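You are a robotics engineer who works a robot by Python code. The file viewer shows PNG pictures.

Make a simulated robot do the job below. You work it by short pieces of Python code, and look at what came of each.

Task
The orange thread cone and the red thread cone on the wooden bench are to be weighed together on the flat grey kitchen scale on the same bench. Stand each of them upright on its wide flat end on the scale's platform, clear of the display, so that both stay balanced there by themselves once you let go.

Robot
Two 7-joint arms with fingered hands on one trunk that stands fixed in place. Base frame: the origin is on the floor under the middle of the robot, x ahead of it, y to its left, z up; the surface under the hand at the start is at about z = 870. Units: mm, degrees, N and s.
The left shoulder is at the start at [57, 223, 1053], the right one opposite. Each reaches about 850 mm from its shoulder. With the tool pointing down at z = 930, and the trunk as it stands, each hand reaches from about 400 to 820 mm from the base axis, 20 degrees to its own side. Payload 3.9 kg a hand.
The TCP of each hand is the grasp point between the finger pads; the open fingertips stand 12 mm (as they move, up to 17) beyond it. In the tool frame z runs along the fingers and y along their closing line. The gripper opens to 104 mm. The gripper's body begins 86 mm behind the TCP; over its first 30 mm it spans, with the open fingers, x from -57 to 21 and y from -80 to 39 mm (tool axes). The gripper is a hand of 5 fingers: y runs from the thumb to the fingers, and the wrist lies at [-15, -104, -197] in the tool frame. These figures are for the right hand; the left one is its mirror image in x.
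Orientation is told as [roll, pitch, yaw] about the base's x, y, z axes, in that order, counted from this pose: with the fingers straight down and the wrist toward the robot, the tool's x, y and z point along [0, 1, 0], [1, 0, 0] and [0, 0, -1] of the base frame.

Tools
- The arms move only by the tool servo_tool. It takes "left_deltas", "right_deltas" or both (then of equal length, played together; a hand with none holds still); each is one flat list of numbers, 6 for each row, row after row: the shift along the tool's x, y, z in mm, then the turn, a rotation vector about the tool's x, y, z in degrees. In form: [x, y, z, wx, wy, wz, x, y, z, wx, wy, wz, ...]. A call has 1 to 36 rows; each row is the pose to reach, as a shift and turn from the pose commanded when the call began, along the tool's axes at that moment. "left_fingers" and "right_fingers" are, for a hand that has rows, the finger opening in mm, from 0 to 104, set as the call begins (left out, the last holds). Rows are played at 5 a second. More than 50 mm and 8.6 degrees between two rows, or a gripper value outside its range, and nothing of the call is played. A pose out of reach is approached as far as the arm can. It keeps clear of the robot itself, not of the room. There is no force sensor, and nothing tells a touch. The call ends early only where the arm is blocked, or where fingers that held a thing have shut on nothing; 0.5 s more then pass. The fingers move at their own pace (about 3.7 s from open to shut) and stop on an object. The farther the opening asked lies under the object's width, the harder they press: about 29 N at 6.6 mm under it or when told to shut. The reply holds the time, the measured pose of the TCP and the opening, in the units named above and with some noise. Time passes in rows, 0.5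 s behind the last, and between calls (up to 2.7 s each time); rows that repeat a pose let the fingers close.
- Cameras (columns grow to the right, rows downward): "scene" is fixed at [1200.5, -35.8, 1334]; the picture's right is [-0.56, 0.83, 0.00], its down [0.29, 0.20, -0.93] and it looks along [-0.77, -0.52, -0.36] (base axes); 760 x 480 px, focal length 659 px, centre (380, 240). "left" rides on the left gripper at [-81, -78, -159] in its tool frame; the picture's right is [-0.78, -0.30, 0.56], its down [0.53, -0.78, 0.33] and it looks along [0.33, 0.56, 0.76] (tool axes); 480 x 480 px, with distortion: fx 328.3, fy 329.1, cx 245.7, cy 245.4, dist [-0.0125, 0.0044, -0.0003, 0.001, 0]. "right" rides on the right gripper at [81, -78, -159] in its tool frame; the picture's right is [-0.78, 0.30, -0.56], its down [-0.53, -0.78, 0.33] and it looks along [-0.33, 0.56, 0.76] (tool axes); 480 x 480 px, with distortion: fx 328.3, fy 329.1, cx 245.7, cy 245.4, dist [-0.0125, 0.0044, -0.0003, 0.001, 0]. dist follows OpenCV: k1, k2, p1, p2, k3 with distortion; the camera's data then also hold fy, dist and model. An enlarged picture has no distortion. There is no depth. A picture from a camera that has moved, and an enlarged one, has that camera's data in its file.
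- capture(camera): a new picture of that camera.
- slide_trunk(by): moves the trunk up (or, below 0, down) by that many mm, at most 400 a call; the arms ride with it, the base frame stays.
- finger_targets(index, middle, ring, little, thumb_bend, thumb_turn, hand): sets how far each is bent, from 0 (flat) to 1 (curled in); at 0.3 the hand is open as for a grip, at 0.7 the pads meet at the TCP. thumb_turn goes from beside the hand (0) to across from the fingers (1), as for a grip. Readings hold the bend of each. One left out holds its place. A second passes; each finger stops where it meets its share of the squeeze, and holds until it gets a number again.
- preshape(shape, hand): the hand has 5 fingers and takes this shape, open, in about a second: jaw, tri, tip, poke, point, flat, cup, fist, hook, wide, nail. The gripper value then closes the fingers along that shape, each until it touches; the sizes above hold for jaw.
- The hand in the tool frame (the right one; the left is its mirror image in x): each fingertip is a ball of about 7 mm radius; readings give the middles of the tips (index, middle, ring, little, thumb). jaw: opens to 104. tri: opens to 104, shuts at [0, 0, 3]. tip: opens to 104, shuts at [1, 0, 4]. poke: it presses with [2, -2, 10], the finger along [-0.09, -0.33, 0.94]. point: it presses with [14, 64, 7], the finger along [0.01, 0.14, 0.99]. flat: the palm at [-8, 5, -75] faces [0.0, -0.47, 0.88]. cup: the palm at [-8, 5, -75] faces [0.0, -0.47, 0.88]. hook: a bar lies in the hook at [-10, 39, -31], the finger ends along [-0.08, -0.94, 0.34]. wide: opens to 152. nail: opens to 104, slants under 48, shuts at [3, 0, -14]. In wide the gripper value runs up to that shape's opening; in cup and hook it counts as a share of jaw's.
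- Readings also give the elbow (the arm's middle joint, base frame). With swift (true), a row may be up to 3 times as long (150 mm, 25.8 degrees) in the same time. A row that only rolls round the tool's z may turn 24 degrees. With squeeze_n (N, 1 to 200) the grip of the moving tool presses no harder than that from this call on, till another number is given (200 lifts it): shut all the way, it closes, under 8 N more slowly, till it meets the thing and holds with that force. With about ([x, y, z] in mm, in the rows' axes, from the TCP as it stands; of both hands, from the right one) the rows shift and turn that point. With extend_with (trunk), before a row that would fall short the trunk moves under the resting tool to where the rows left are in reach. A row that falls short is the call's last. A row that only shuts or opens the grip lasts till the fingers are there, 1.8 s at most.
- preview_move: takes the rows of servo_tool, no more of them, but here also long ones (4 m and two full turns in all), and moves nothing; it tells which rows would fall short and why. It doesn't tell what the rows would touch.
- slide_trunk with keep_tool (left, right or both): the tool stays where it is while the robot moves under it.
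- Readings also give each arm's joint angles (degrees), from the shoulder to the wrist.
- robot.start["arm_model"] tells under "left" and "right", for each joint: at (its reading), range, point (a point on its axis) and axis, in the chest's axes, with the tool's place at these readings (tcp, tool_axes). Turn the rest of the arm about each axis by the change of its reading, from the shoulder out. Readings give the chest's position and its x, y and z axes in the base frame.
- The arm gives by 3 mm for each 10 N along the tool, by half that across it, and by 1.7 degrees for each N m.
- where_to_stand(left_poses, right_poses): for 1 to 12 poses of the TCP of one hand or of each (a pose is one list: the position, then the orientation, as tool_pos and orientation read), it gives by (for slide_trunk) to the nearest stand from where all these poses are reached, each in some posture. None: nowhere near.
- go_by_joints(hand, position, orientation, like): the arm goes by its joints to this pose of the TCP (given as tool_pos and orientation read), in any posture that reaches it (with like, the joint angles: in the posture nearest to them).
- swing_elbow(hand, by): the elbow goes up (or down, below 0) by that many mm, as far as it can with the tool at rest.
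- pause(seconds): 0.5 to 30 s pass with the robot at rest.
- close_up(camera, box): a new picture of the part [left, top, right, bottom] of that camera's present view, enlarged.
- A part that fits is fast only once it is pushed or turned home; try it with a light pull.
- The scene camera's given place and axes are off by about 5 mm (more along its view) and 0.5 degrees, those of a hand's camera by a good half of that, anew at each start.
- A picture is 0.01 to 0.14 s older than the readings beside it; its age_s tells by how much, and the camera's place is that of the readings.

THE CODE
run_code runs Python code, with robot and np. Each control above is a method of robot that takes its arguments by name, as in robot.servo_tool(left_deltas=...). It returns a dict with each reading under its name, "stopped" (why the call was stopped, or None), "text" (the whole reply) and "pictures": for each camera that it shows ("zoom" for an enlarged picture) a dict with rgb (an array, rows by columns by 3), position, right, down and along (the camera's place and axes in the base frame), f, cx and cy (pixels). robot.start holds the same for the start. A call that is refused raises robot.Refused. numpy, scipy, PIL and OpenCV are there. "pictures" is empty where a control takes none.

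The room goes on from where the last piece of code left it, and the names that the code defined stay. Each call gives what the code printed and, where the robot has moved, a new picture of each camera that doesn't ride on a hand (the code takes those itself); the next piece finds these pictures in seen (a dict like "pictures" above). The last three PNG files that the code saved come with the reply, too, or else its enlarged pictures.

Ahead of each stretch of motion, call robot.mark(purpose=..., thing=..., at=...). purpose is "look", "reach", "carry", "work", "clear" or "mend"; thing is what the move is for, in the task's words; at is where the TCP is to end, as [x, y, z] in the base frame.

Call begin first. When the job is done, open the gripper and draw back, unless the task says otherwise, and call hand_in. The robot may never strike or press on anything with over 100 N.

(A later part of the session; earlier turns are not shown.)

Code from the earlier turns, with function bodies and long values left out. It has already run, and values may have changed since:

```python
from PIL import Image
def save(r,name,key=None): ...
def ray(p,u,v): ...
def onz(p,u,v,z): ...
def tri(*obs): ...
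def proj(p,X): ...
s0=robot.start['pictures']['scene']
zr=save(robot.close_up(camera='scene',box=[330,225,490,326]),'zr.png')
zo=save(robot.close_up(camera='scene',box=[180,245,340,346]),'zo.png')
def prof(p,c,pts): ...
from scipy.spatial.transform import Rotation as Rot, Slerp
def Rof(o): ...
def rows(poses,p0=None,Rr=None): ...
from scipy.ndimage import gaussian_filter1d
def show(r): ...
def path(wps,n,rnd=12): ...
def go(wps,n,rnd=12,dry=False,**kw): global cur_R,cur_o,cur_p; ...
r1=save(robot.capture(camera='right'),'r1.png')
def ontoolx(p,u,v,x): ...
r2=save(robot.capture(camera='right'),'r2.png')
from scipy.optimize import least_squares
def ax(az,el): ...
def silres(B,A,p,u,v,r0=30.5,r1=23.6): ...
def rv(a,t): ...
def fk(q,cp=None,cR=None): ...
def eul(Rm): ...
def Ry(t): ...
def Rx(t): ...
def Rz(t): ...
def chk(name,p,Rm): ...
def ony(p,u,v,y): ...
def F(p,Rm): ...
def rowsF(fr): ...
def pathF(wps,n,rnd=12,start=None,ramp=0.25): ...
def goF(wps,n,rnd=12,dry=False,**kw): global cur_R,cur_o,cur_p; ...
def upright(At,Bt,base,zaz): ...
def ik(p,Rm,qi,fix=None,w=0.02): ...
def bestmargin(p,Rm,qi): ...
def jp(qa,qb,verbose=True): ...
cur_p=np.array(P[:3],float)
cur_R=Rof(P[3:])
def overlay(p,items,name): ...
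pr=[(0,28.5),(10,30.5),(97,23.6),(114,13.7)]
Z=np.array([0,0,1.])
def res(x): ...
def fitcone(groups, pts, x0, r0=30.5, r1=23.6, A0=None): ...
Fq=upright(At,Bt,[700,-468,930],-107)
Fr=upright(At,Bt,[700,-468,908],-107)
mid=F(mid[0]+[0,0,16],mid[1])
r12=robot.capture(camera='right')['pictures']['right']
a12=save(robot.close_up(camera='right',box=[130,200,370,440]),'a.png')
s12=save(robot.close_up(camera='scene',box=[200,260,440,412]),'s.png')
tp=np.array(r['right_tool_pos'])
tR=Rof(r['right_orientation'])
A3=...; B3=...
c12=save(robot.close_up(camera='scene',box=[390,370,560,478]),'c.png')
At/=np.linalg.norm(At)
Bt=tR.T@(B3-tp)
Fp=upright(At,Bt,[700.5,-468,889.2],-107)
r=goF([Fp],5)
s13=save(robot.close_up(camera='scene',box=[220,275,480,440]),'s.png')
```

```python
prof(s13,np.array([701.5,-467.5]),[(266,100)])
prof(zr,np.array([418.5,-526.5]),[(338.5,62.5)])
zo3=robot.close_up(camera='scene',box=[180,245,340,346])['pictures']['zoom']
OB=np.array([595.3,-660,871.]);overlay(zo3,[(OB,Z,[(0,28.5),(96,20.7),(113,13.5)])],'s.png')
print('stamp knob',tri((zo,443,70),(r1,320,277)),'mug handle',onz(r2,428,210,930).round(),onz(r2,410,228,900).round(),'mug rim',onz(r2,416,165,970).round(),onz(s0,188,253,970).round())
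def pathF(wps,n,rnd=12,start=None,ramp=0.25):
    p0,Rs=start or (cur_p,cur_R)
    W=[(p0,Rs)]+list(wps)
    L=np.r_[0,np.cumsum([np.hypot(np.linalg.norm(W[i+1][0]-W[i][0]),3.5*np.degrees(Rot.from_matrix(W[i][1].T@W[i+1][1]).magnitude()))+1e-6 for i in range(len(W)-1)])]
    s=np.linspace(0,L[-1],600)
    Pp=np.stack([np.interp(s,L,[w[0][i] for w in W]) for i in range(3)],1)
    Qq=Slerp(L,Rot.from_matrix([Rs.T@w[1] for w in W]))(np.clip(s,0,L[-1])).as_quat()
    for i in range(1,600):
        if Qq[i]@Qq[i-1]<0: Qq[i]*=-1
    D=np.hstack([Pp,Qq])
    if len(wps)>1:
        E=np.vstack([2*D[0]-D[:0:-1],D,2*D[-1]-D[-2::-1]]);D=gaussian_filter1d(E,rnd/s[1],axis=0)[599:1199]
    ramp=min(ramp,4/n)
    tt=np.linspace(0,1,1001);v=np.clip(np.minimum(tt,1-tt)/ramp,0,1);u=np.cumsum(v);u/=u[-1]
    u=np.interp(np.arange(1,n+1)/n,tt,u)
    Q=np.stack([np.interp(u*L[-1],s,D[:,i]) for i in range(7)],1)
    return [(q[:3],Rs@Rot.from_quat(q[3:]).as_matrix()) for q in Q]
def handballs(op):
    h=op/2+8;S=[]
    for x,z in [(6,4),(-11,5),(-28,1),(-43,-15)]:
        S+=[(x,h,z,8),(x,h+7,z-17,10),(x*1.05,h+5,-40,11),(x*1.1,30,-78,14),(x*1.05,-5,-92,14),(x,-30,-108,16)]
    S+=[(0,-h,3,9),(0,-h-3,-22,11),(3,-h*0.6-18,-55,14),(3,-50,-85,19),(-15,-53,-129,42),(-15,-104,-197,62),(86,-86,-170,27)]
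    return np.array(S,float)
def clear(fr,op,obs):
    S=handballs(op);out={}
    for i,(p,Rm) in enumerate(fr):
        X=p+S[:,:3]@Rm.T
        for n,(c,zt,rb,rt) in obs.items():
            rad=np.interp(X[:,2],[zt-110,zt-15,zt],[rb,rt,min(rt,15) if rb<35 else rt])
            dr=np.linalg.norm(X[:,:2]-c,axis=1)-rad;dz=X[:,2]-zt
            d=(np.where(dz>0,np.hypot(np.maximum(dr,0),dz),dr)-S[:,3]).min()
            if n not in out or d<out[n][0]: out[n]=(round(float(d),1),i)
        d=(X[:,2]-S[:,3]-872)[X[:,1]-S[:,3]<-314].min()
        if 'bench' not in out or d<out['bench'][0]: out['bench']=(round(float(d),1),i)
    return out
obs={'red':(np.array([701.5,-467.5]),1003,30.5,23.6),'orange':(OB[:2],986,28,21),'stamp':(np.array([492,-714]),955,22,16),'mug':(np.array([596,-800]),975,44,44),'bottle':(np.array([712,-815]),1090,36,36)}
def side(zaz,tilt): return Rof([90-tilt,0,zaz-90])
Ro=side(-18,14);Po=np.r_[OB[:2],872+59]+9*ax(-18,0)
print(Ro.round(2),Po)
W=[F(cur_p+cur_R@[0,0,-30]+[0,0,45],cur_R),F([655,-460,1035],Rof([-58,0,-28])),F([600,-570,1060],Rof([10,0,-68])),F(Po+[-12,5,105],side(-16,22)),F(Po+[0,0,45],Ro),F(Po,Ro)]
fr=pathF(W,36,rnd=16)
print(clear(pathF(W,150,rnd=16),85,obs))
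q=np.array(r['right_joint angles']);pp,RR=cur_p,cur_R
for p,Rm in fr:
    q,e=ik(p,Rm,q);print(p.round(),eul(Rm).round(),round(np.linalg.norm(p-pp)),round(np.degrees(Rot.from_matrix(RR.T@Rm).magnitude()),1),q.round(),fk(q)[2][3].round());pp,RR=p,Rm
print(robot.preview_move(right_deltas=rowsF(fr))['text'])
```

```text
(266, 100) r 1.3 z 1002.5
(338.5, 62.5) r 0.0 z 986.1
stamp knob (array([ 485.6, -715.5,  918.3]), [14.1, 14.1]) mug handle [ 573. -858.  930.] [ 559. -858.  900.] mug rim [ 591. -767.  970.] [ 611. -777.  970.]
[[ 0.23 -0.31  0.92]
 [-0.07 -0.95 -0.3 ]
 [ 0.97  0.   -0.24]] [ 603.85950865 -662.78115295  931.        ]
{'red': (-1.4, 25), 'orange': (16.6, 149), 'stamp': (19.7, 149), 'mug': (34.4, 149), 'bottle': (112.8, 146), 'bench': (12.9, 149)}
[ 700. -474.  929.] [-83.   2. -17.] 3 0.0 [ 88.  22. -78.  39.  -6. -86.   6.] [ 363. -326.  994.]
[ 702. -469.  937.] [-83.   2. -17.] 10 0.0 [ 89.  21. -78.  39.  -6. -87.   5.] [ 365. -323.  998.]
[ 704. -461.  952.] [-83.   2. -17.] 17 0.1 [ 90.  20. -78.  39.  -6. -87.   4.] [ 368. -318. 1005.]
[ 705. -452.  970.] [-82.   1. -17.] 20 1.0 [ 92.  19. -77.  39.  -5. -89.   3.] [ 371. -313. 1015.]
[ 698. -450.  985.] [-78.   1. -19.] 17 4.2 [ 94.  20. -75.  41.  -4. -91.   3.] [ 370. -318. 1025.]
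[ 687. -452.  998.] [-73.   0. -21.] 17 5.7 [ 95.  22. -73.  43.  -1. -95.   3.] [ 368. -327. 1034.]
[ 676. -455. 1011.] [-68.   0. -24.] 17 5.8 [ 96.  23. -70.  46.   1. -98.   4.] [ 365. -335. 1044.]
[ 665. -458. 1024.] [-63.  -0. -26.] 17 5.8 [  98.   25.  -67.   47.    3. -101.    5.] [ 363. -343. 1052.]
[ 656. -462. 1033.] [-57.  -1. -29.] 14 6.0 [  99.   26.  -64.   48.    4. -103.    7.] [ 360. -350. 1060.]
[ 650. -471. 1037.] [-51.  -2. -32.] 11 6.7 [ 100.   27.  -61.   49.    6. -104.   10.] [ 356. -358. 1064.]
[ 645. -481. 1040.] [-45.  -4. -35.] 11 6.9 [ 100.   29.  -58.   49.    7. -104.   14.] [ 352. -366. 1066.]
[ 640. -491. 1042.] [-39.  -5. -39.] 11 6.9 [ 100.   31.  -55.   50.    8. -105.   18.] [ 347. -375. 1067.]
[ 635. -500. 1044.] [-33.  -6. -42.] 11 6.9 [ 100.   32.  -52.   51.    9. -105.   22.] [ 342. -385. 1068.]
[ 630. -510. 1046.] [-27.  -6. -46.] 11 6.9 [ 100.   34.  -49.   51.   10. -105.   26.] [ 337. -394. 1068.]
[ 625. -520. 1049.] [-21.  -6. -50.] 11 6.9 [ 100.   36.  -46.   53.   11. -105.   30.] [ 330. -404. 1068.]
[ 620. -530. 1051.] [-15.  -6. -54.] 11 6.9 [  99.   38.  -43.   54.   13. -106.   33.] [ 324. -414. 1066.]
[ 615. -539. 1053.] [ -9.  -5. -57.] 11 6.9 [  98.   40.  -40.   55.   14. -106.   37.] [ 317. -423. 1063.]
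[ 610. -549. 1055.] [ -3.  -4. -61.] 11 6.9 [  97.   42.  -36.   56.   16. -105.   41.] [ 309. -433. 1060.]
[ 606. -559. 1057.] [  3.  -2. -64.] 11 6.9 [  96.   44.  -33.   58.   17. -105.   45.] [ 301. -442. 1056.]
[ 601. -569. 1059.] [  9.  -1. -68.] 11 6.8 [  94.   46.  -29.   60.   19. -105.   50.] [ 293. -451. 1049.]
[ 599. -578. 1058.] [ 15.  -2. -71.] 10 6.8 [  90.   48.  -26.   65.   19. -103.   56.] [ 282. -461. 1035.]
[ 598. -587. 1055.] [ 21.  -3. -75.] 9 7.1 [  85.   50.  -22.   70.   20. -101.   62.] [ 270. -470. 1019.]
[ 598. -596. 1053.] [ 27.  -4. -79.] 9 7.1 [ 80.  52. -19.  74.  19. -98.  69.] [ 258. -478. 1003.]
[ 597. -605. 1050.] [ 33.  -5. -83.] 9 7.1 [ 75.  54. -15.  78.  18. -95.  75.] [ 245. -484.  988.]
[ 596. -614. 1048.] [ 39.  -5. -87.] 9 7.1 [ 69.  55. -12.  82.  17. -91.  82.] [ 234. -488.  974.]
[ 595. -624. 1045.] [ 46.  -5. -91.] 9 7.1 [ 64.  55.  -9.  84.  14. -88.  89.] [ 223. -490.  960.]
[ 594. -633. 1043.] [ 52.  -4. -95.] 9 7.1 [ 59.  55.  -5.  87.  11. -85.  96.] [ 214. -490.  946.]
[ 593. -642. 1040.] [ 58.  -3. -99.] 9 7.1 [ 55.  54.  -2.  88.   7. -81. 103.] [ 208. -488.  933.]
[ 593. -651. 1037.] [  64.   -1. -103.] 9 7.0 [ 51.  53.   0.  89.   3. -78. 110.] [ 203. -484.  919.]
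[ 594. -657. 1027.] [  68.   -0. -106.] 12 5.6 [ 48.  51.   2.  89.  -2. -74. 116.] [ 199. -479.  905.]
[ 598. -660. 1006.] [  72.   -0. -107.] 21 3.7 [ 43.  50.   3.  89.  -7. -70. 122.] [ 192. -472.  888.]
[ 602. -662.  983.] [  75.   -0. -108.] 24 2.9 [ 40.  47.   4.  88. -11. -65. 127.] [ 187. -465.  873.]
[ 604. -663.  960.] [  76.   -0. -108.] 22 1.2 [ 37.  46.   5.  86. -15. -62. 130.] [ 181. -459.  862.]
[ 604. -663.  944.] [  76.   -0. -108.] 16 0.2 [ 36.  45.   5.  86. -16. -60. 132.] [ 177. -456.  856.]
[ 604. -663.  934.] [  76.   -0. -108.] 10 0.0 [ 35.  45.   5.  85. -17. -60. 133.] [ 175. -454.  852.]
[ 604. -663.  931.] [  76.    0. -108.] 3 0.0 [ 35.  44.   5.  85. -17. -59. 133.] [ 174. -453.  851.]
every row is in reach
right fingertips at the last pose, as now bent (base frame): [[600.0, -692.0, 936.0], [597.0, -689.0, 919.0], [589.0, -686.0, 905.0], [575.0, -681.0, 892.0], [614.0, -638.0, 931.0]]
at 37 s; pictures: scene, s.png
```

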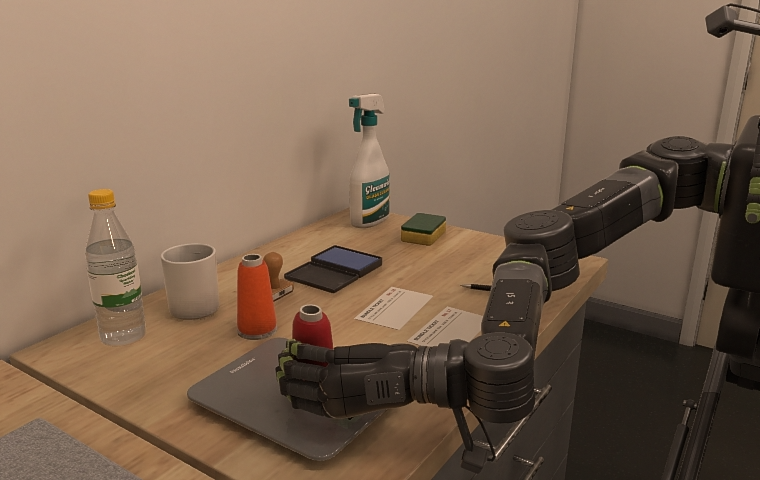

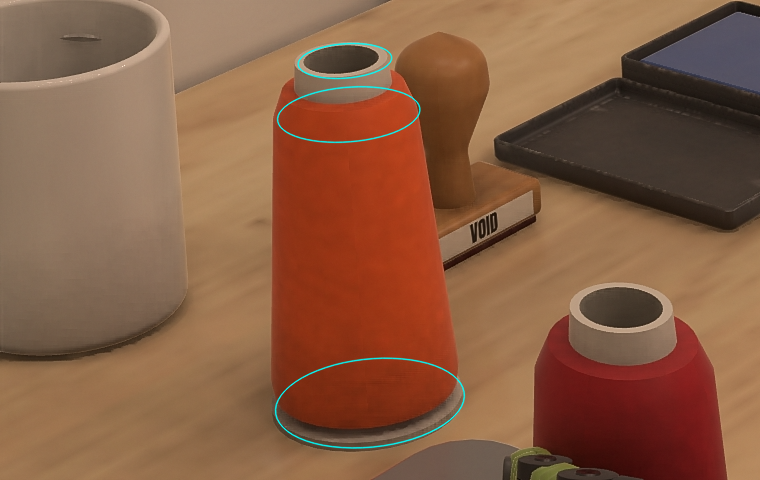

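```python
def ik_el(p,Rm,qi,ez):
    def e(q):
        p_,R_,pts=fk(q)
        return np.r_[p_-p,Rot.from_matrix(Rm.T@R_).as_rotvec(degrees=True)*4,0.05*(pts[3][2]-ez)]
    s=least_squares(e,np.array(qi,float));return s.x
OB=np.array([595.3,-660.7,872.]);obs['orange']=(OB[:2],986,28,21)
Po=np.r_[OB[:2],872+59]+9*ax(-18,0)
Wr=[F(cur_p+cur_R@[0,0,-35]+[0,0,35],cur_R),F([700,-425,1045],Rof([-72,1,-20]))]
print(clear(pathF(Wr,60,rnd=14),85,obs),robot.preview_move(right_deltas=rowsF(pathF(Wr,8,rnd=14)))['text'].split('\n')[0])
q=np.array(r['right_joint angles'])
for p,Rm in pathF(Wr,8,rnd=14): q,e=ik(p,Rm,q)
qs=q;print(qs.round())
G=F(Po+[-12,5,112],side(-16,22))
Fo=F(np.r_[668,-555,889+59]+9*ax(18,0),side(18,14))
for ez in (1060,1110,1150):
    qg=ik_el(*G,[80,65,-40,89,-10,-60,110],ez);print(ez,qg.round())
    fr=[fk(qs+(qg-qs)*t)[:2] for t in np.linspace(0,1,41)]
    print('  ',jp(qs,qg,ez==1110),clear(fr,85,obs))
    q=qg
    for p,Rm in pathF([F(Po+[0,0,45],Ro),F(Po,Ro)],8,start=G): q,e=ik(p,Rm,q)
    print('  grip',q.round(),fk(q)[2][3].round())
    for p,Rm in pathF([F(Po+[0,0,40],Ro),F(Fo[0]+[0,0,23],Fo[1]),Fo],12,start=F(Po,Ro)): q,e=ik(p,Rm,q)
    print('  place',q.round(),fk(q)[2][3].round(),clear([Fo],78,{'red':obs['red']}))
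```

```text
{'red': (13.3, 5), 'orange': (171.1, 0), 'stamp': (270.3, 0), 'mug': (286.9, 0), 'bottle': (276.4, 0), 'bench': (33.2, 0)} every row is in reach
[101.  16. -72.  36.  -0. -93.  -1.]
1060 [103.  79. -86.  89.  23. -69. 150.]
   (54, np.float64(1043.0), np.float64(-658.0)) {'red': (18.9, 10), 'orange': (38.8, 39), 'stamp': (53.9, 40), 'mug': (61.3, 40), 'bottle': (108.4, 34), 'bench': (128.8, 40)}
  grip [ 60.  73. -55.  85.  -0. -64. 171.] [ 150. -531.  991.]
  place [ 64.  73. -56.  82.  10. -28. 154.] [ 157. -530.  995.] {'red': (18.1, 0), 'bench': (29.9, 0)}
1110 [ 143.   75. -135.   89.   29.  -65.  160.]
    [ 700. -425. 1045.] [-72.   1. -20.] [ 666. -218. 1122.] [ 378. -293. 1066.] 0
    [ 706. -456. 1085.] [-64. -16. -22.] [ 653. -249. 1152.] [ 367. -325. 1086.] 44
    [ 707. -485. 1117.] [-55. -30. -26.] [ 637. -281. 1174.] [ 352. -357. 1105.] 79
    [ 705. -514. 1142.] [-42. -42. -34.] [ 619. -313. 1189.] [ 333. -387. 1121.] 106
    [ 699. -542. 1157.] [-23. -50. -46.] [ 598. -346. 1197.] [ 310. -416. 1133.] 123
    [ 689. -569. 1163.] [ -1. -53. -63.] [ 575. -379. 1197.] [ 284. -442. 1141.] 129
    [ 675. -595. 1158.] [ 22. -50. -79.] [ 551. -412. 1191.] [ 256. -467. 1145.] 124
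    [ 658. -618. 1142.] [ 40. -42. -91.] [ 524. -443. 1178.] [ 227. -488. 1144.] 108
    [ 638. -638. 1118.] [ 52. -30. -99.] [ 496. -469. 1158.] [ 196. -507. 1138.] 81
    [ 615. -652. 1084.] [  61.  -16. -103.] [ 468. -491. 1133.] [ 167. -523. 1126.] 45
    [ 592. -658. 1043.] [  68.   -0. -106.] [ 439. -506. 1103.] [ 138. -535. 1110.] 0
   (129, np.float64(1043.0), np.float64(-658.0)) {'red': (41.6, 0), 'orange': (39.4, 40), 'stamp': (53.9, 40), 'mug': (61.3, 40), 'bottle': (109.9, 36), 'bench': (128.8, 40)}
  grip [ 60.  73. -55.  85.  -0. -64. 171.] [ 150. -531.  991.]
  place [ 64.  73. -56.  82.  10. -28. 154.] [ 157. -530.  995.] {'red': (18.1, 0), 'bench': (29.9, 0)}
1150 [ 157.   69. -157.   89.   33.  -61.  168.]
   (164, np.float64(1043.0), np.float64(-658.0)) {'red': (41.6, 0), 'orange': (39.4, 40), 'stamp': (53.9, 40), 'mug': (61.3, 40), 'bottle': (111.8, 37), 'bench': (128.8, 40)}
  grip [ 60.  73. -55.  85.  -0. -64. 171.] [ 150. -531.  991.]
  place [ 64.  73. -56.  82.  10. -28. 154.] [ 157. -530.  995.] {'red': (18.1, 0), 'bench': (29.9, 0)}
at 37 s; pictures: scene
```

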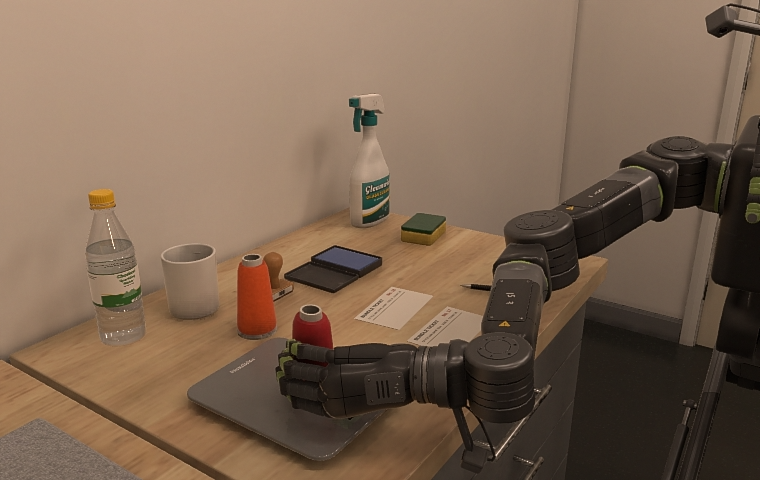

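```python
Wr=[F(cur_p+cur_R@[0,0,-35]+[0,0,35],cur_R),F([697,-428,1058],Rof([-70,0,-21]))]
robot.mark(purpose='clear',thing='red thread cone',at=[697,-428,1058])
r=robot.servo_tool(right_deltas=[0]*6,right_fingers=85); show(r)
s14=save(robot.close_up(camera='scene',box=[220,275,480,440]),'s0.png')
if r['right_gripper_width']>72 and not r['stopped']:
    r=goF(Wr,8,rnd=14)
r15=save(robot.capture(camera='right'),'r.png')
s15=save(robot.close_up(camera='scene',box=[160,245,500,460]),'s.png')
```

```text
stopped None t 38.3
  right_tool_pos [700.6, -475.4, 925.5]
  right_orientation [-83.0, 1.5, -16.9]
  right_gripper_width 85.5
  right_bend [0.37, 0.37, 0.38, 0.38, 0.38, 0.99]
  right_fingertips [[6.1, 48.6, 4.6], [-11.2, 48.9, 4.1], [-26.9, 48.9, 1.4], [-42.3, 50.1, -14.2], [-0.9, -50.7, 3.0]]
  right_joint angles [87.6, 22.6, -78.3, 40.7, -6.3, -86.8, 6.5]
  right_elbow [362.1, -330.2, 994.5]
  chest position [20.4, -0.6, 1058.7]
stopped None t 40.3
  right_tool_pos [698.7, -429.1, 1058.1]
  right_orientation [-70.1, -0.1, -20.8]
  right_gripper_width 85.4
  right_bend [0.37, 0.37, 0.38, 0.37, 0.37, 0.98]
  right_fingertips [[6.1, 48.6, 4.6], [-10.6, 50.0, 4.1], [-27.3, 50.1, 1.4], [-42.3, 50.1, -14.2], [-0.9, -50.7, 3.0]]
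  right_joint angles [102.3, 16.6, -71.6, 36.8, 1.1, -94.6, -0.4]
  right_elbow [375.2, -301.1, 1074.8]
  chest position [20.5, -0.4, 1058.7]
at 40 s; pictures: scene, s0.png, r.png, s.png
```

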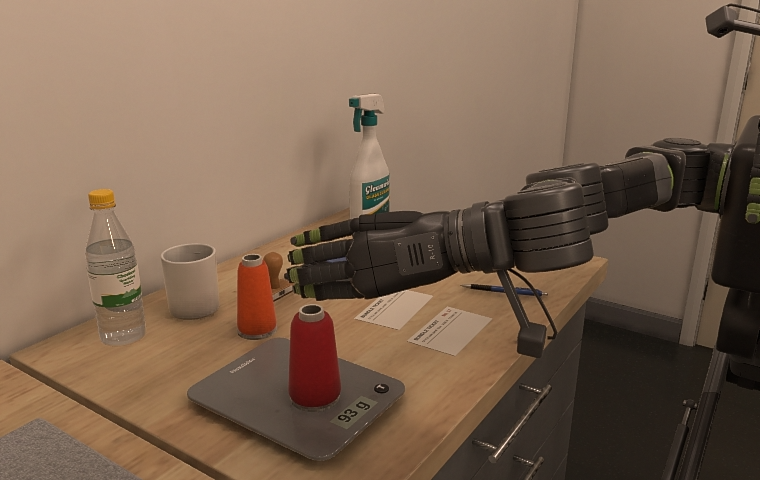

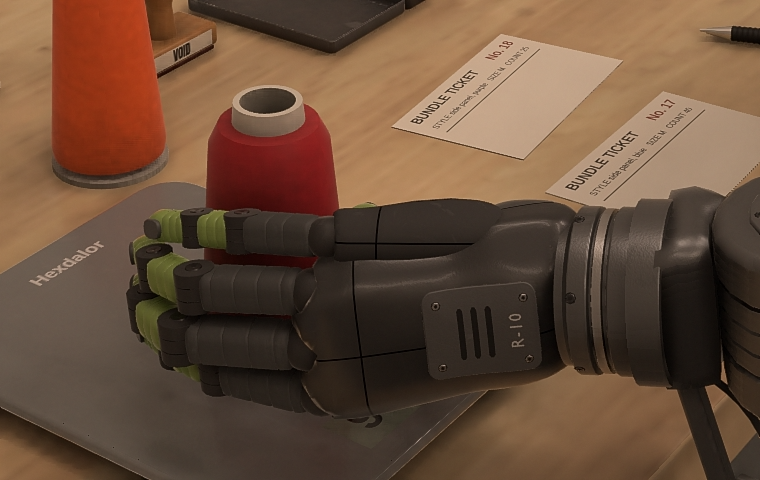

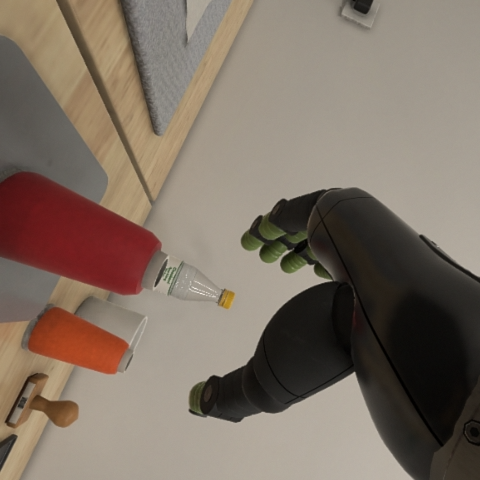

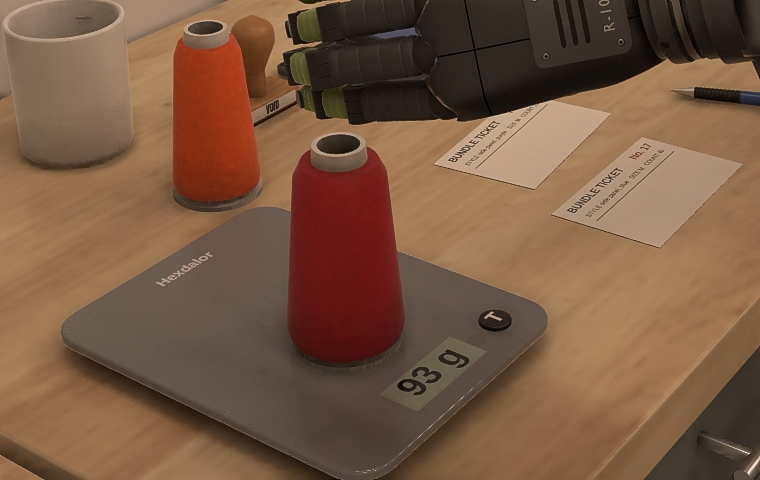

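```python
a15=save(robot.close_up(camera='right',box=[0,280,160,440]),'a.png')
overlay(a15,[(OB,Z,[(0,28.5),(96,20.7),(113,13.5)])],'a.png')
print('stamp knob',tri((zo3,443,72),(r15,65,413)),'orange top',tri((zo3,342,60),(r15,128,361)),'red top',tri((s15,339,146),(r15,161,272)))
chestP=np.array(r['chest position']);chestR=np.array(r['chest axes']).T
qs=np.array(r['right_joint angles'])
Ro=side(-16,17);Po=np.r_[OB[:2],872+56]+9*ax(-16,0)
Fo=F(np.r_[668,-555,889+56]+9*ax(18,0),side(18,17))
G=F(Po+[-12,5,118],side(-15,24))
for ez in (1060,1080):
    qg=ik_el(*G,[80,65,-40,89,-10,-60,110],ez);print(ez,qg.round())
    fr=[fk(qs+(qg-qs)*t)[:2] for t in np.linspace(0,1,41)]
    print('  ',jp(qs,qg,False),clear(fr,85,obs))
    q=qg
    for p,Rm in pathF([F(Po+[0,0,45],Ro),F(Po,Ro)],8,start=G): q,e=ik(p,Rm,q)
    print('  grip',q.round(),fk(q)[2][3].round())
    for p,Rm in pathF([F(Po+[0,0,40],Ro),F(Fo[0]+[0,0,23],Fo[1]),Fo],12,start=F(Po,Ro)): q,e=ik(p,Rm,q)
    print('  place',q.round(),fk(q)[2][3].round())
for ez in (1000,970,940): print(ez,ik_el(Po,Ro,[60,73,-55,85,0,-64,165],ez).round())
```

```text
stamp knob (array([ 502.7, -711.5,  933.5]), [2.8, 2.8]) orange top (array([ 599.8, -657.1,  984.8]), [1.4, 1.4]) red top (array([ 701.2, -464.8, 1002.7]), [0.7, 0.7])
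1060 [102.  79. -83.  88.  25. -69. 146.]
   (52, np.float64(1046.0), np.float64(-658.0)) {'red': (25.0, 11), 'orange': (40.9, 39), 'stamp': (58.4, 40), 'mug': (63.5, 40), 'bottle': (108.6, 34), 'bench': (132.8, 40)}
  grip [ 71.  76. -69.  85.   5. -62. 171.] [ 148. -534. 1013.]
  place [ 74.  74. -69.  82.  14. -29. 154.] [ 159. -531. 1014.]
1080 [ 121.   78. -106.   88.   28.  -68.  150.]
   (73, np.float64(1046.0), np.float64(-658.0)) {'red': (52.1, 0), 'orange': (41.5, 40), 'stamp': (58.4, 40), 'mug': (63.5, 40), 'bottle': (108.1, 34), 'bench': (132.8, 40)}
  grip [ 71.  76. -69.  85.   5. -62. 171.] [ 148. -534. 1013.]
  place [ 74.  74. -69.  82.  14. -29. 154.] [ 159. -531. 1014.]
1000 [ 62.  75. -58.  85.   4. -62. 168.]
970 [ 48.  71. -37.  85.   1. -62. 161.]
940 [ 40.  66. -23.  85.  -2. -62. 154.]
at 40 s; pictures: a.png
```

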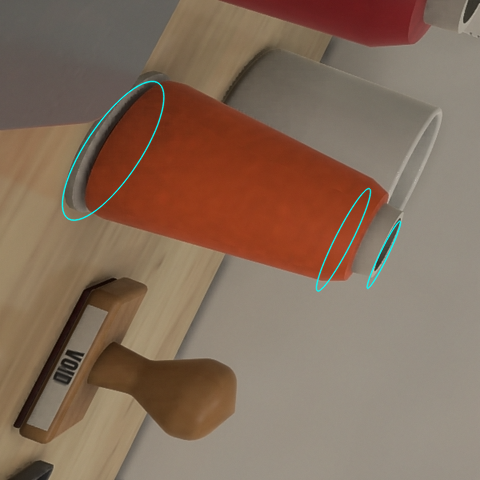

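```python
OB=np.array([598,-658.5,872.]);obs['orange']=(OB[:2],986,28,21);obs['stamp']=(np.array([499,-712]),950,22,16);obs['red']=(np.array([701.3,-466]),1003,30.5,23.6)
Po=np.r_[OB[:2],872+56]+9*ax(-16,0)
G=F(Po+[-12,5,118],side(-15,24));qg=ik_el(*G,[100,75,-80,89,20,-60,140],1075)
print(qg.round(),clear([fk(qs+(qg-qs)*t)[:2] for t in np.linspace(0,1,41)],85,obs))
robot.mark(purpose='reach',thing='orange thread cone',at=[float(x) for x in Po.round()])
r=robot.go_by_joints(hand='right',position=[float(x) for x in G[0]],orientation=[float(x) for x in eul(G[1])],like=[float(x) for x in qg]);show(r)
cur_p,cur_R=G[0].copy(),G[1].copy();cur_o=eul(cur_R)
r16=robot.capture(camera='right')['pictures']['right']
overlay(r16,[(OB,Z,[(0,28.5),(96,20.7),(113,13.5)])],'r.png')
fr=pathF([F(Po+[0,0,50],Ro),F(Po,Ro)],40);print(clear(fr,85,obs),clear(fr,75,obs))
print(robot.preview_move(right_deltas=rowsF(pathF([F(Po+[0,0,50],Ro),F(Po,Ro)],8)+pathF([F(Po+[0,0,40],Ro),F(Fo[0]+[0,0,23],Fo[1]),Fo],12,start=F(Po,Ro))))['text'])
```

```text
[116.  78. -99.  88.  27. -68. 149.] {'red': (47.5, 9), 'orange': (41.5, 40), 'stamp': (62.2, 40), 'mug': (64.6, 40), 'bottle': (109.0, 34), 'bench': (132.8, 40)}
stopped None t 43.7
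  right_tool_pos [595.1, -658.1, 1046.4]
  right_orientation [65.8, 0.1, -104.8]
  right_gripper_width 85.4
  right_bend [0.37, 0.37, 0.38, 0.37, 0.37, 0.98]
  right_fingertips [[6.1, 48.6, 4.6], [-10.6, 50.0, 4.1], [-27.3, 50.1, 1.4], [-42.3, 50.1, -14.2], [-0.9, -50.7, 3.0]]
  right_joint angles [112.4, 78.1, -94.1, 88.5, 26.4, -69.5, 147.7]
  right_elbow [143.5, -541.8, 1069.6]
  chest position [19.6, -3.3, 1057.7]
{'red': (129.6, 39), 'orange': (16.4, 39), 'stamp': (15.1, 39), 'mug': (34.1, 39), 'bottle': (110.2, 39), 'bench': (11.3, 39)} {'red': (134.5, 39), 'orange': (11.4, 39), 'stamp': (16.9, 39), 'mug': (38.6, 39), 'bottle': (112.5, 39), 'bench': (11.3, 39)}
every row is in reach
right fingertips at the last pose, as now bent (base frame): [[697.0, -597.0, 950.0], [693.0, -600.0, 933.0], [685.0, -602.0, 919.0], [666.0, -608.0, 908.0], [664.0, -503.0, 944.0]]
at 44 s; pictures: scene, r.png
```

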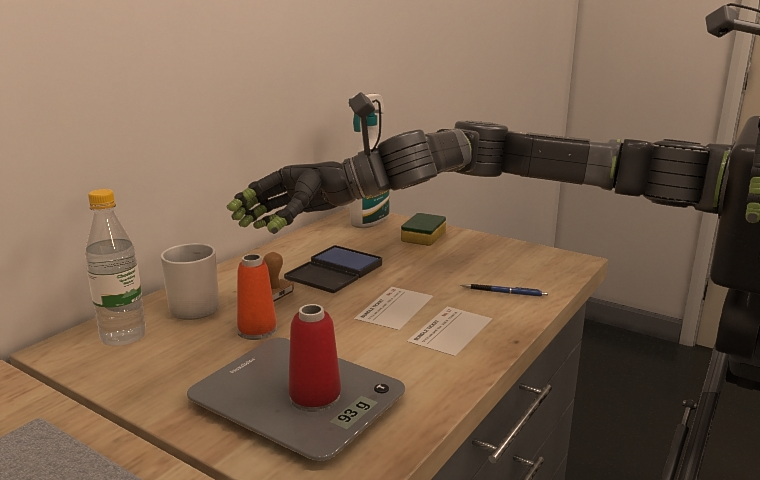

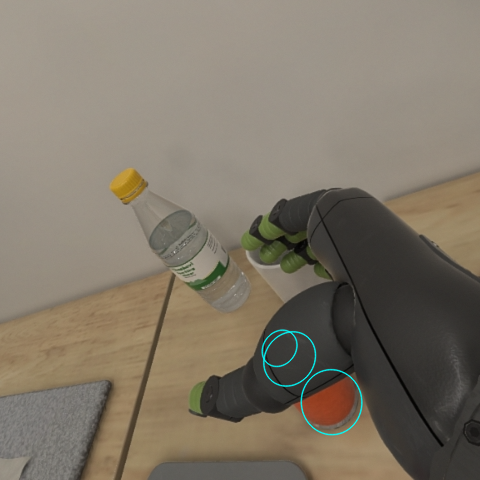

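```python
r=goF([F(Po+[0,0,50],Ro),F(Po,Ro)],9,right_fingers=78)
a17=robot.close_up(camera='right',box=[110,170,350,410])['pictures']['zoom']
overlay(a17,[(OB,Z,[(0,28.5),(96,20.7),(113,13.5)])],'a.png')
s17=save(robot.close_up(camera='scene',box=[170,215,430,379]),'s.png')
```

```text
stopped None t 45.9
  right_tool_pos [606.2, -661.4, 927.7]
  right_orientation [73.0, 0.0, -105.8]
  right_gripper_width 79.1
  right_bend [0.4, 0.4, 0.4, 0.4, 0.4, 0.99]
  right_fingertips [[5.6, 46.4, 3.8], [-11.0, 46.2, 4.1], [-28.1, 47.2, 0.2], [-43.1, 47.8, -14.0], [1.1, -46.8, 3.5]]
  right_joint angles [78.3, 75.9, -77.7, 85.8, 6.1, -62.6, 172.3]
  right_elbow [155.4, -540.2, 1019.0]
  chest position [19.5, -1.7, 1059.2]
at 46 s; pictures: scene, a.png, s.png
```

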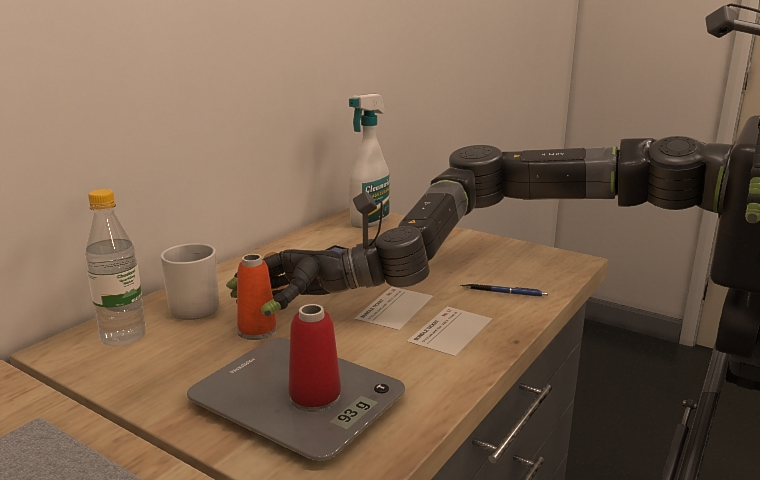

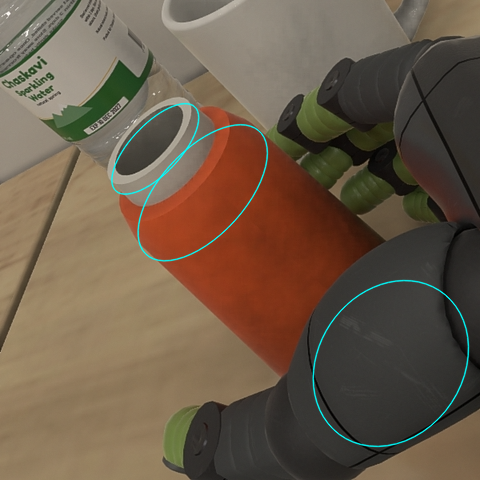

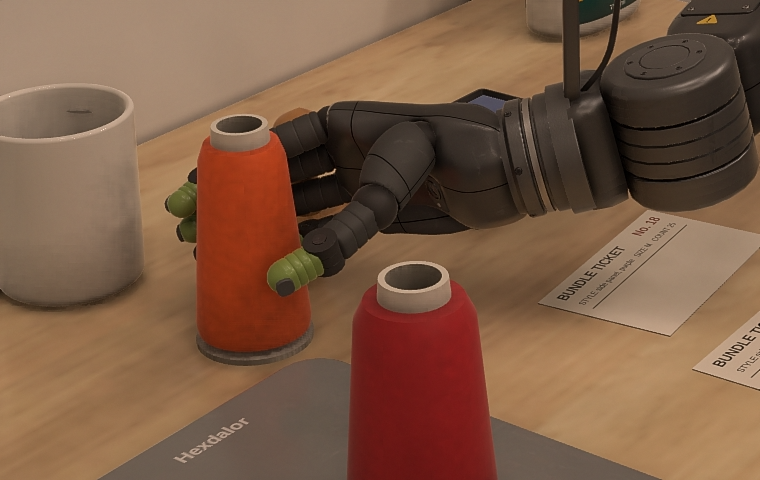

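```python
r=robot.servo_tool(right_deltas=[0]*6,right_fingers=0,squeeze_n=9); show(r)
a18=robot.close_up(camera='right',box=[110,170,350,410])['pictures']['zoom']
overlay(a18,[(OB,Z,[(0,28.5),(96,20.7),(113,13.5)])],'a.png')
s18=save(robot.close_up(camera='scene',box=[180,245,340,346]),'s.png')
```

```text
stopped None t 48.6
  right_tool_pos [606.1, -660.9, 927.3]
  right_orientation [73.0, -0.1, -105.8]
  right_gripper_width 37.4
  right_bend [0.6, 0.57, 0.55, 0.59, 0.55, 1.0]
  right_fingertips [[6.6, 19.9, 4.1], [-11.5, 23.4, 4.1], [-28.0, 27.0, 0.2], [-41.7, 23.6, -12.2], [0.5, -29.5, 3.4]]
  right_joint angles [78.3, 75.9, -77.8, 85.9, 6.1, -62.7, 172.4]
  right_elbow [155.4, -540.2, 1019.0]
  chest position [19.6, -1.7, 1059.2]
at 49 s; pictures: scene, a.png, s.png
```

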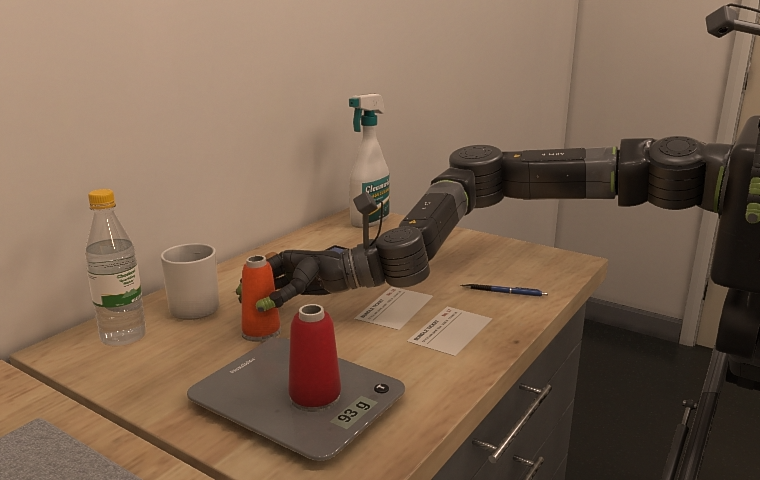

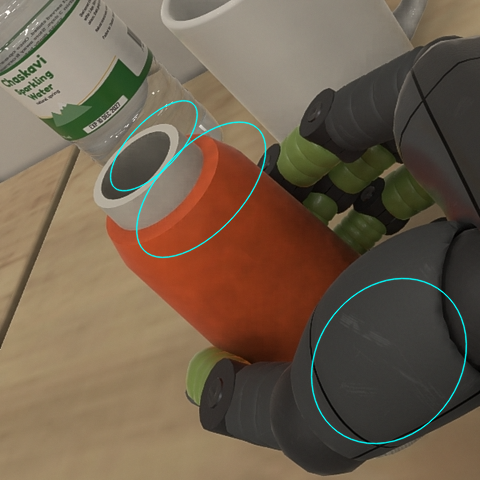

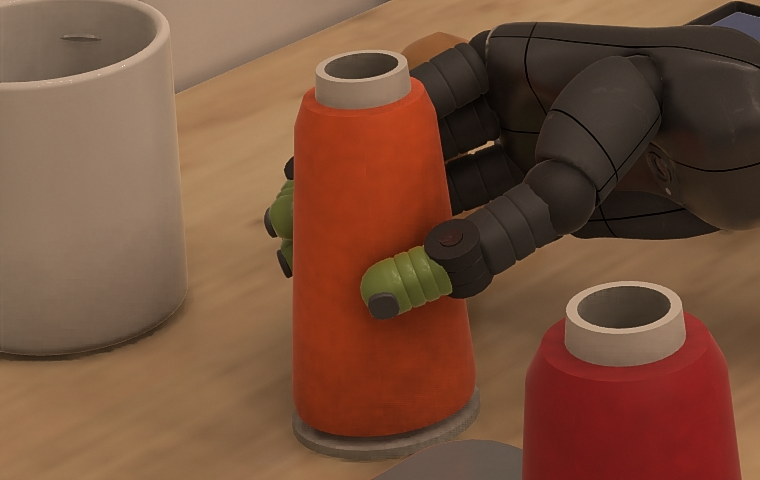

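```python
tp=np.array(r['right_tool_pos']);tR=Rof(r['right_orientation'])
T,e=tri((s18,361,64),(a18,136,167));print(T,e)
Bt=tR.T@(np.r_[T[:2],872]-tp);At=cur_R.T@Z;print(Bt,At)
Fo=upright(At,Bt,[668,-553,889],18);print(Fo[0],eul(Fo[1]))
W=[F(cur_p+[0,0,46],cur_R),F(Fo[0]+[0,0,30],Fo[1]),F(Fo[0]+[0,0,12],Fo[1])]
print(clear(pathF(W+[Fo],50,rnd=9),40,obs),clear([Fo],72,{'red':obs['red']}))
print([(p+Rm@Bt).round().tolist() for p,Rm in pathF(W,14,rnd=9)])
robot.mark(purpose='carry',thing='orange thread cone',at=[float(x) for x in Fo[0].round()])
r=goF(W,14,rnd=9)
a19=save(robot.close_up(camera='right',box=[110,170,350,410]),'a.png')
s19=save(robot.close_up(camera='scene',box=[180,255,410,400]),'s.png')
```

```text
[ 599.  -649.7  986.6] [0.2, 0.2]
[-55.75782041  -8.94015496   6.71409657] [ 9.56304756e-01 -4.81212506e-17 -2.92371705e-01]
[ 680.16032175 -558.44910717  944.2844807 ] [ 73.   0. -72.]
{'red': (34.5, 49), 'orange': (-29.6, 18), 'stamp': (16.9, 0), 'mug': (54.7, 0), 'bottle': (121.4, 0), 'bench': (12.0, 0)} {'red': (23.3, 0), 'bench': (27.5, 0)}
[[600.0, -650.0, 876.0], [600.0, -650.0, 886.0], [600.0, -650.0, 902.0], [602.0, -646.0, 917.0], [610.0, -634.0, 919.0], [619.0, -621.0, 919.0], [628.0, -609.0, 919.0], [637.0, -596.0, 919.0], [646.0, -584.0, 919.0], [655.0, -571.0, 919.0], [663.0, -559.0, 918.0], [667.0, -554.0, 912.0], [668.0, -553.0, 904.0], [668.0, -553.0, 901.0]]
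stopped None t 52.0
  right_tool_pos [681.1, -559.1, 955.8]
  right_orientation [72.8, 0.1, -71.9]
  right_gripper_width 32.2
  right_bend [0.62, 0.58, 0.57, 0.6, 0.56, 1.0]
  right_fingertips [[6.0, 17.9, 4.5], [-11.4, 22.6, 2.6], [-28.9, 24.9, -0.2], [-42.6, 22.4, -11.8], [0.0, -26.5, 2.8]]
  right_joint angles [79.9, 74.0, -73.5, 81.5, 18.1, -28.6, 150.4]
  right_elbow [161.0, -535.0, 1021.8]
  chest position [19.8, -1.7, 1059.2]
at 52 s; pictures: scene, a.png, s.png
```

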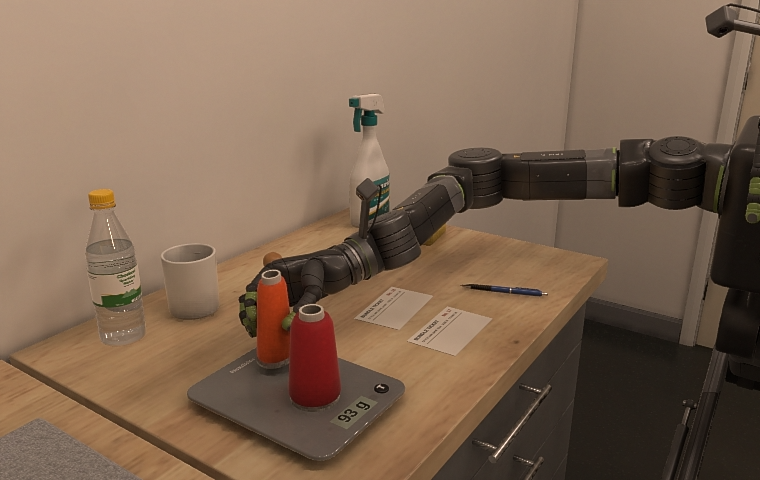

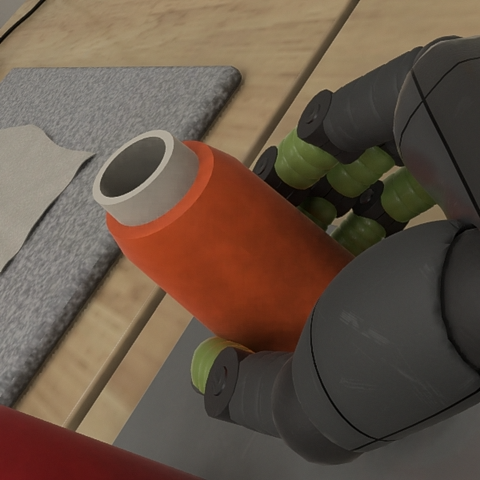

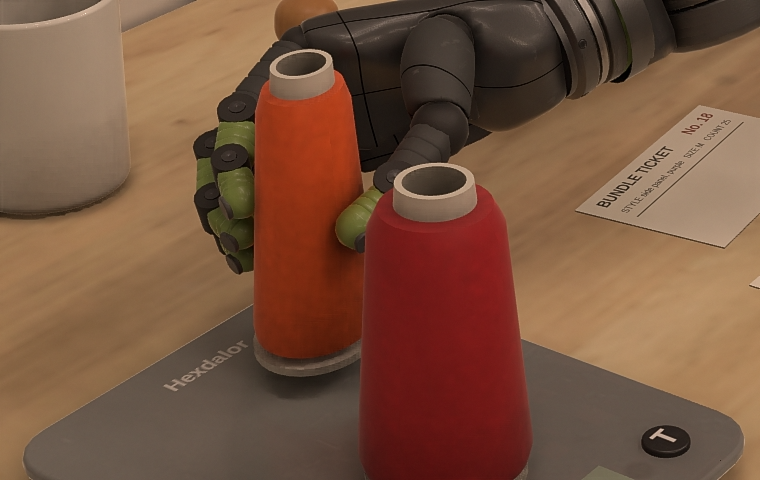

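```python
T2,e=tri((s19,301,64),(a19,133,169));print(T2,e,'base',onz(s19,313,348,T2[2]-113).round(1))
drop=T2[2]-(986.6+17)
print('gap',drop)
drop=float(np.clip(drop+0.5,10,13))
r=goF([F(cur_p-[0,0,drop],cur_R)],4)
s20=save(robot.close_up(camera='scene',box=[170,255,460,438]),'s.png')
```

```text
[ 670.5 -553.7 1013.1] [0.7, 0.7] base [ 679.9 -547.2  900.1]
gap 9.5
stopped None t 53.1
  right_tool_pos [679.4, -558.1, 946.3]
  right_orientation [72.7, 0.1, -71.9]
  right_gripper_width 32.2
  right_bend [0.62, 0.58, 0.57, 0.6, 0.56, 1.0]
  right_fingertips [[6.0, 17.9, 4.5], [-11.4, 22.6, 2.6], [-28.9, 24.9, -0.2], [-42.6, 22.4, -11.8], [0.0, -26.5, 2.8]]
  right_joint angles [80.3, 74.0, -75.8, 81.3, 15.3, -28.0, 154.1]
  right_elbow [160.0, -533.5, 1019.7]
  chest position [19.7, -1.8, 1059.4]
at 53 s; pictures: scene, s.png
```

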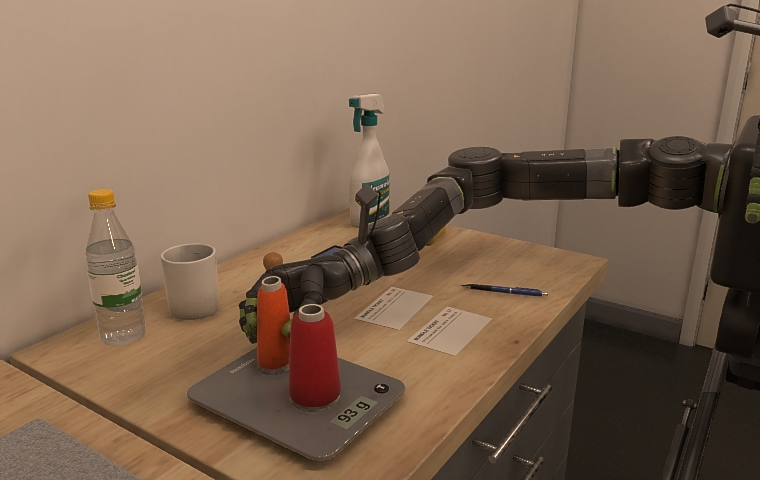

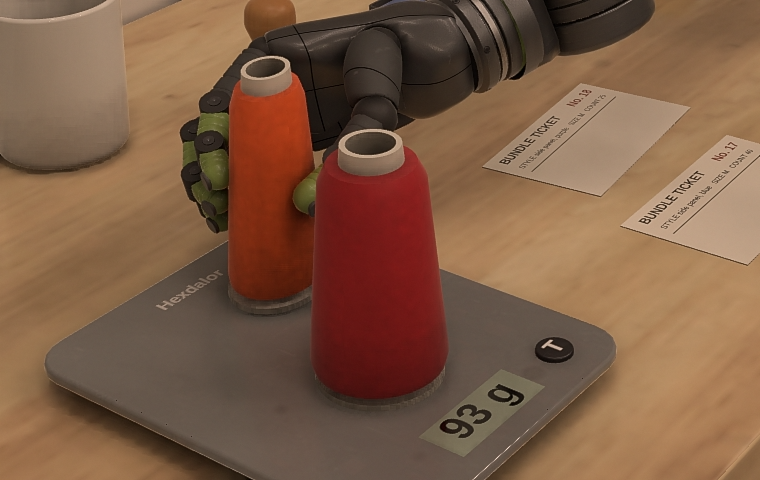

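```python
r=goF([F(cur_p-[0,0,2.3],cur_R)],2)
s21=save(robot.close_up(camera='scene',box=[170,255,460,438]),'s.png')
Wc=[F(cur_p+cur_R@[0,0,-45]+[0,0,15],cur_R),F([560,-560,1050],side(10,28))]
obs['orange']=(np.array([669,-553]),1003,28,21)
print(clear(pathF(Wc,50),78,obs));print(robot.preview_move(right_deltas=rowsF(pathF(Wc,8)))['text'])
```

```text
stopped None t 53.7
  right_tool_pos [680.1, -558.6, 944.9]
  right_orientation [72.8, 0.1, -71.9]
  right_gripper_width 32.2
  right_bend [0.62, 0.58, 0.57, 0.6, 0.56, 1.0]
  right_fingertips [[6.0, 17.9, 4.5], [-11.4, 22.6, 2.6], [-28.9, 24.9, -0.2], [-42.6, 22.4, -11.8], [0.0, -26.5, 2.8]]
  right_joint angles [79.9, 73.9, -75.7, 81.1, 14.8, -27.8, 154.5]
  right_elbow [162.1, -531.3, 1017.5]
  chest position [19.5, -1.7, 1059.5]
{'red': (21.8, 0), 'orange': (5.6, 4), 'stamp': (73.5, 21), 'mug': (109.6, 17), 'bottle': (153.8, 2), 'bench': (27.5, 0)}
every row is in reach
right fingertips at the last pose, as now bent (base frame): [[569.0, -577.0, 1053.0], [562.0, -583.0, 1039.0], [551.0, -587.0, 1025.0], [534.0, -588.0, 1018.0], [558.0, -533.0, 1049.0]]
at 54 s; pictures: scene, s.png
```

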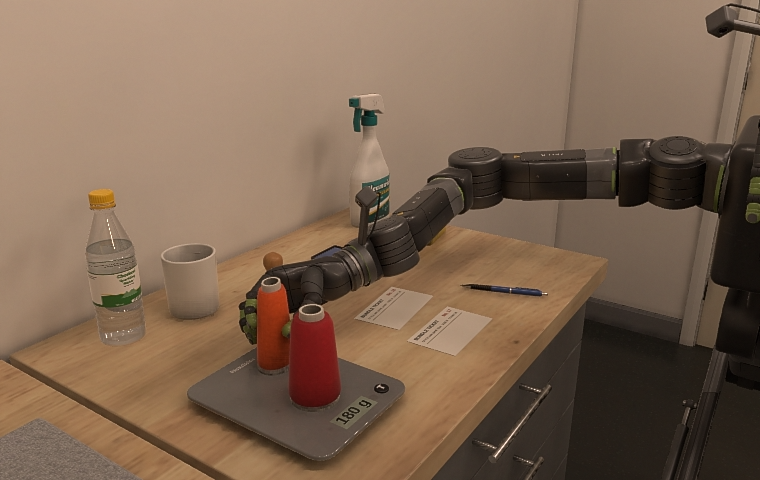

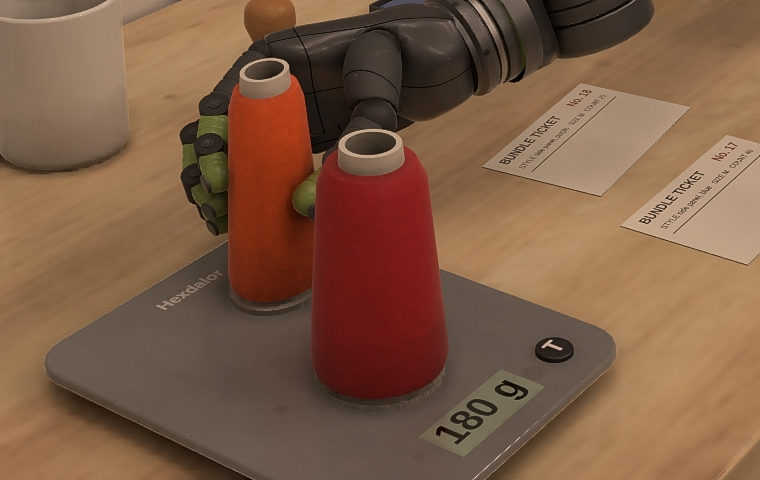

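```python
Wc=[F(cur_p+cur_R@[0,-3,-45]+[0,0,15],cur_R),F([560,-560,1050],side(10,28))]
print(clear(pathF(Wc,50),84,obs))
robot.mark(purpose='clear',thing='orange thread cone',at=[560,-560,1050])
r=robot.servo_tool(right_deltas=[0]*6,right_fingers=84); show(r)
if r['right_gripper_width']>74 and not r['stopped']:
    r=goF(Wc,9)
r22=save(robot.capture(camera='right'),'r.png')
s22=save(robot.close_up(camera='scene',box=[170,220,470,470]),'s.png')
```

```text
{'red': (20.0, 0), 'orange': (9.2, 3), 'stamp': (75.1, 22), 'mug': (109.3, 17), 'bottle': (150.9, 0), 'bench': (27.5, 0)}
stopped None t 55.2
  right_tool_pos [680.8, -558.6, 944.2]
  right_orientation [72.7, 0.1, -71.9]
  right_gripper_width 80.9
  right_bend [0.38, 0.38, 0.37, 0.38, 0.4, 0.98]
  right_fingertips [[7.4, 47.8, 3.5], [-10.6, 49.5, 3.9], [-28.8, 50.4, 0.0], [-42.9, 50.1, -14.3], [0.3, -49.7, 2.1]]
  right_joint angles [79.8, 73.9, -75.7, 81.2, 14.8, -27.8, 154.6]
  right_elbow [162.1, -531.3, 1017.5]
  chest position [19.6, -1.7, 1059.4]
stopped None t 57.4
  right_tool_pos [558.8, -558.9, 1050.5]
  right_orientation [61.9, 0.2, -80.0]
  right_gripper_width 81.0
  right_bend [0.38, 0.38, 0.37, 0.38, 0.4, 0.98]
  right_fingertips [[7.4, 47.8, 3.5], [-10.6, 49.5, 3.9], [-28.8, 50.4, 0.0], [-42.9, 50.1, -14.3], [0.3, -49.7, 2.1]]
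  right_joint angles [90.4, 90.2, -66.5, 106.4, 41.3, -58.6, 128.8]
  right_elbow [76.4, -550.8, 1058.2]
  chest position [18.3, -2.9, 1058.4]
at 57 s; pictures: scene, r.png, s.png
```

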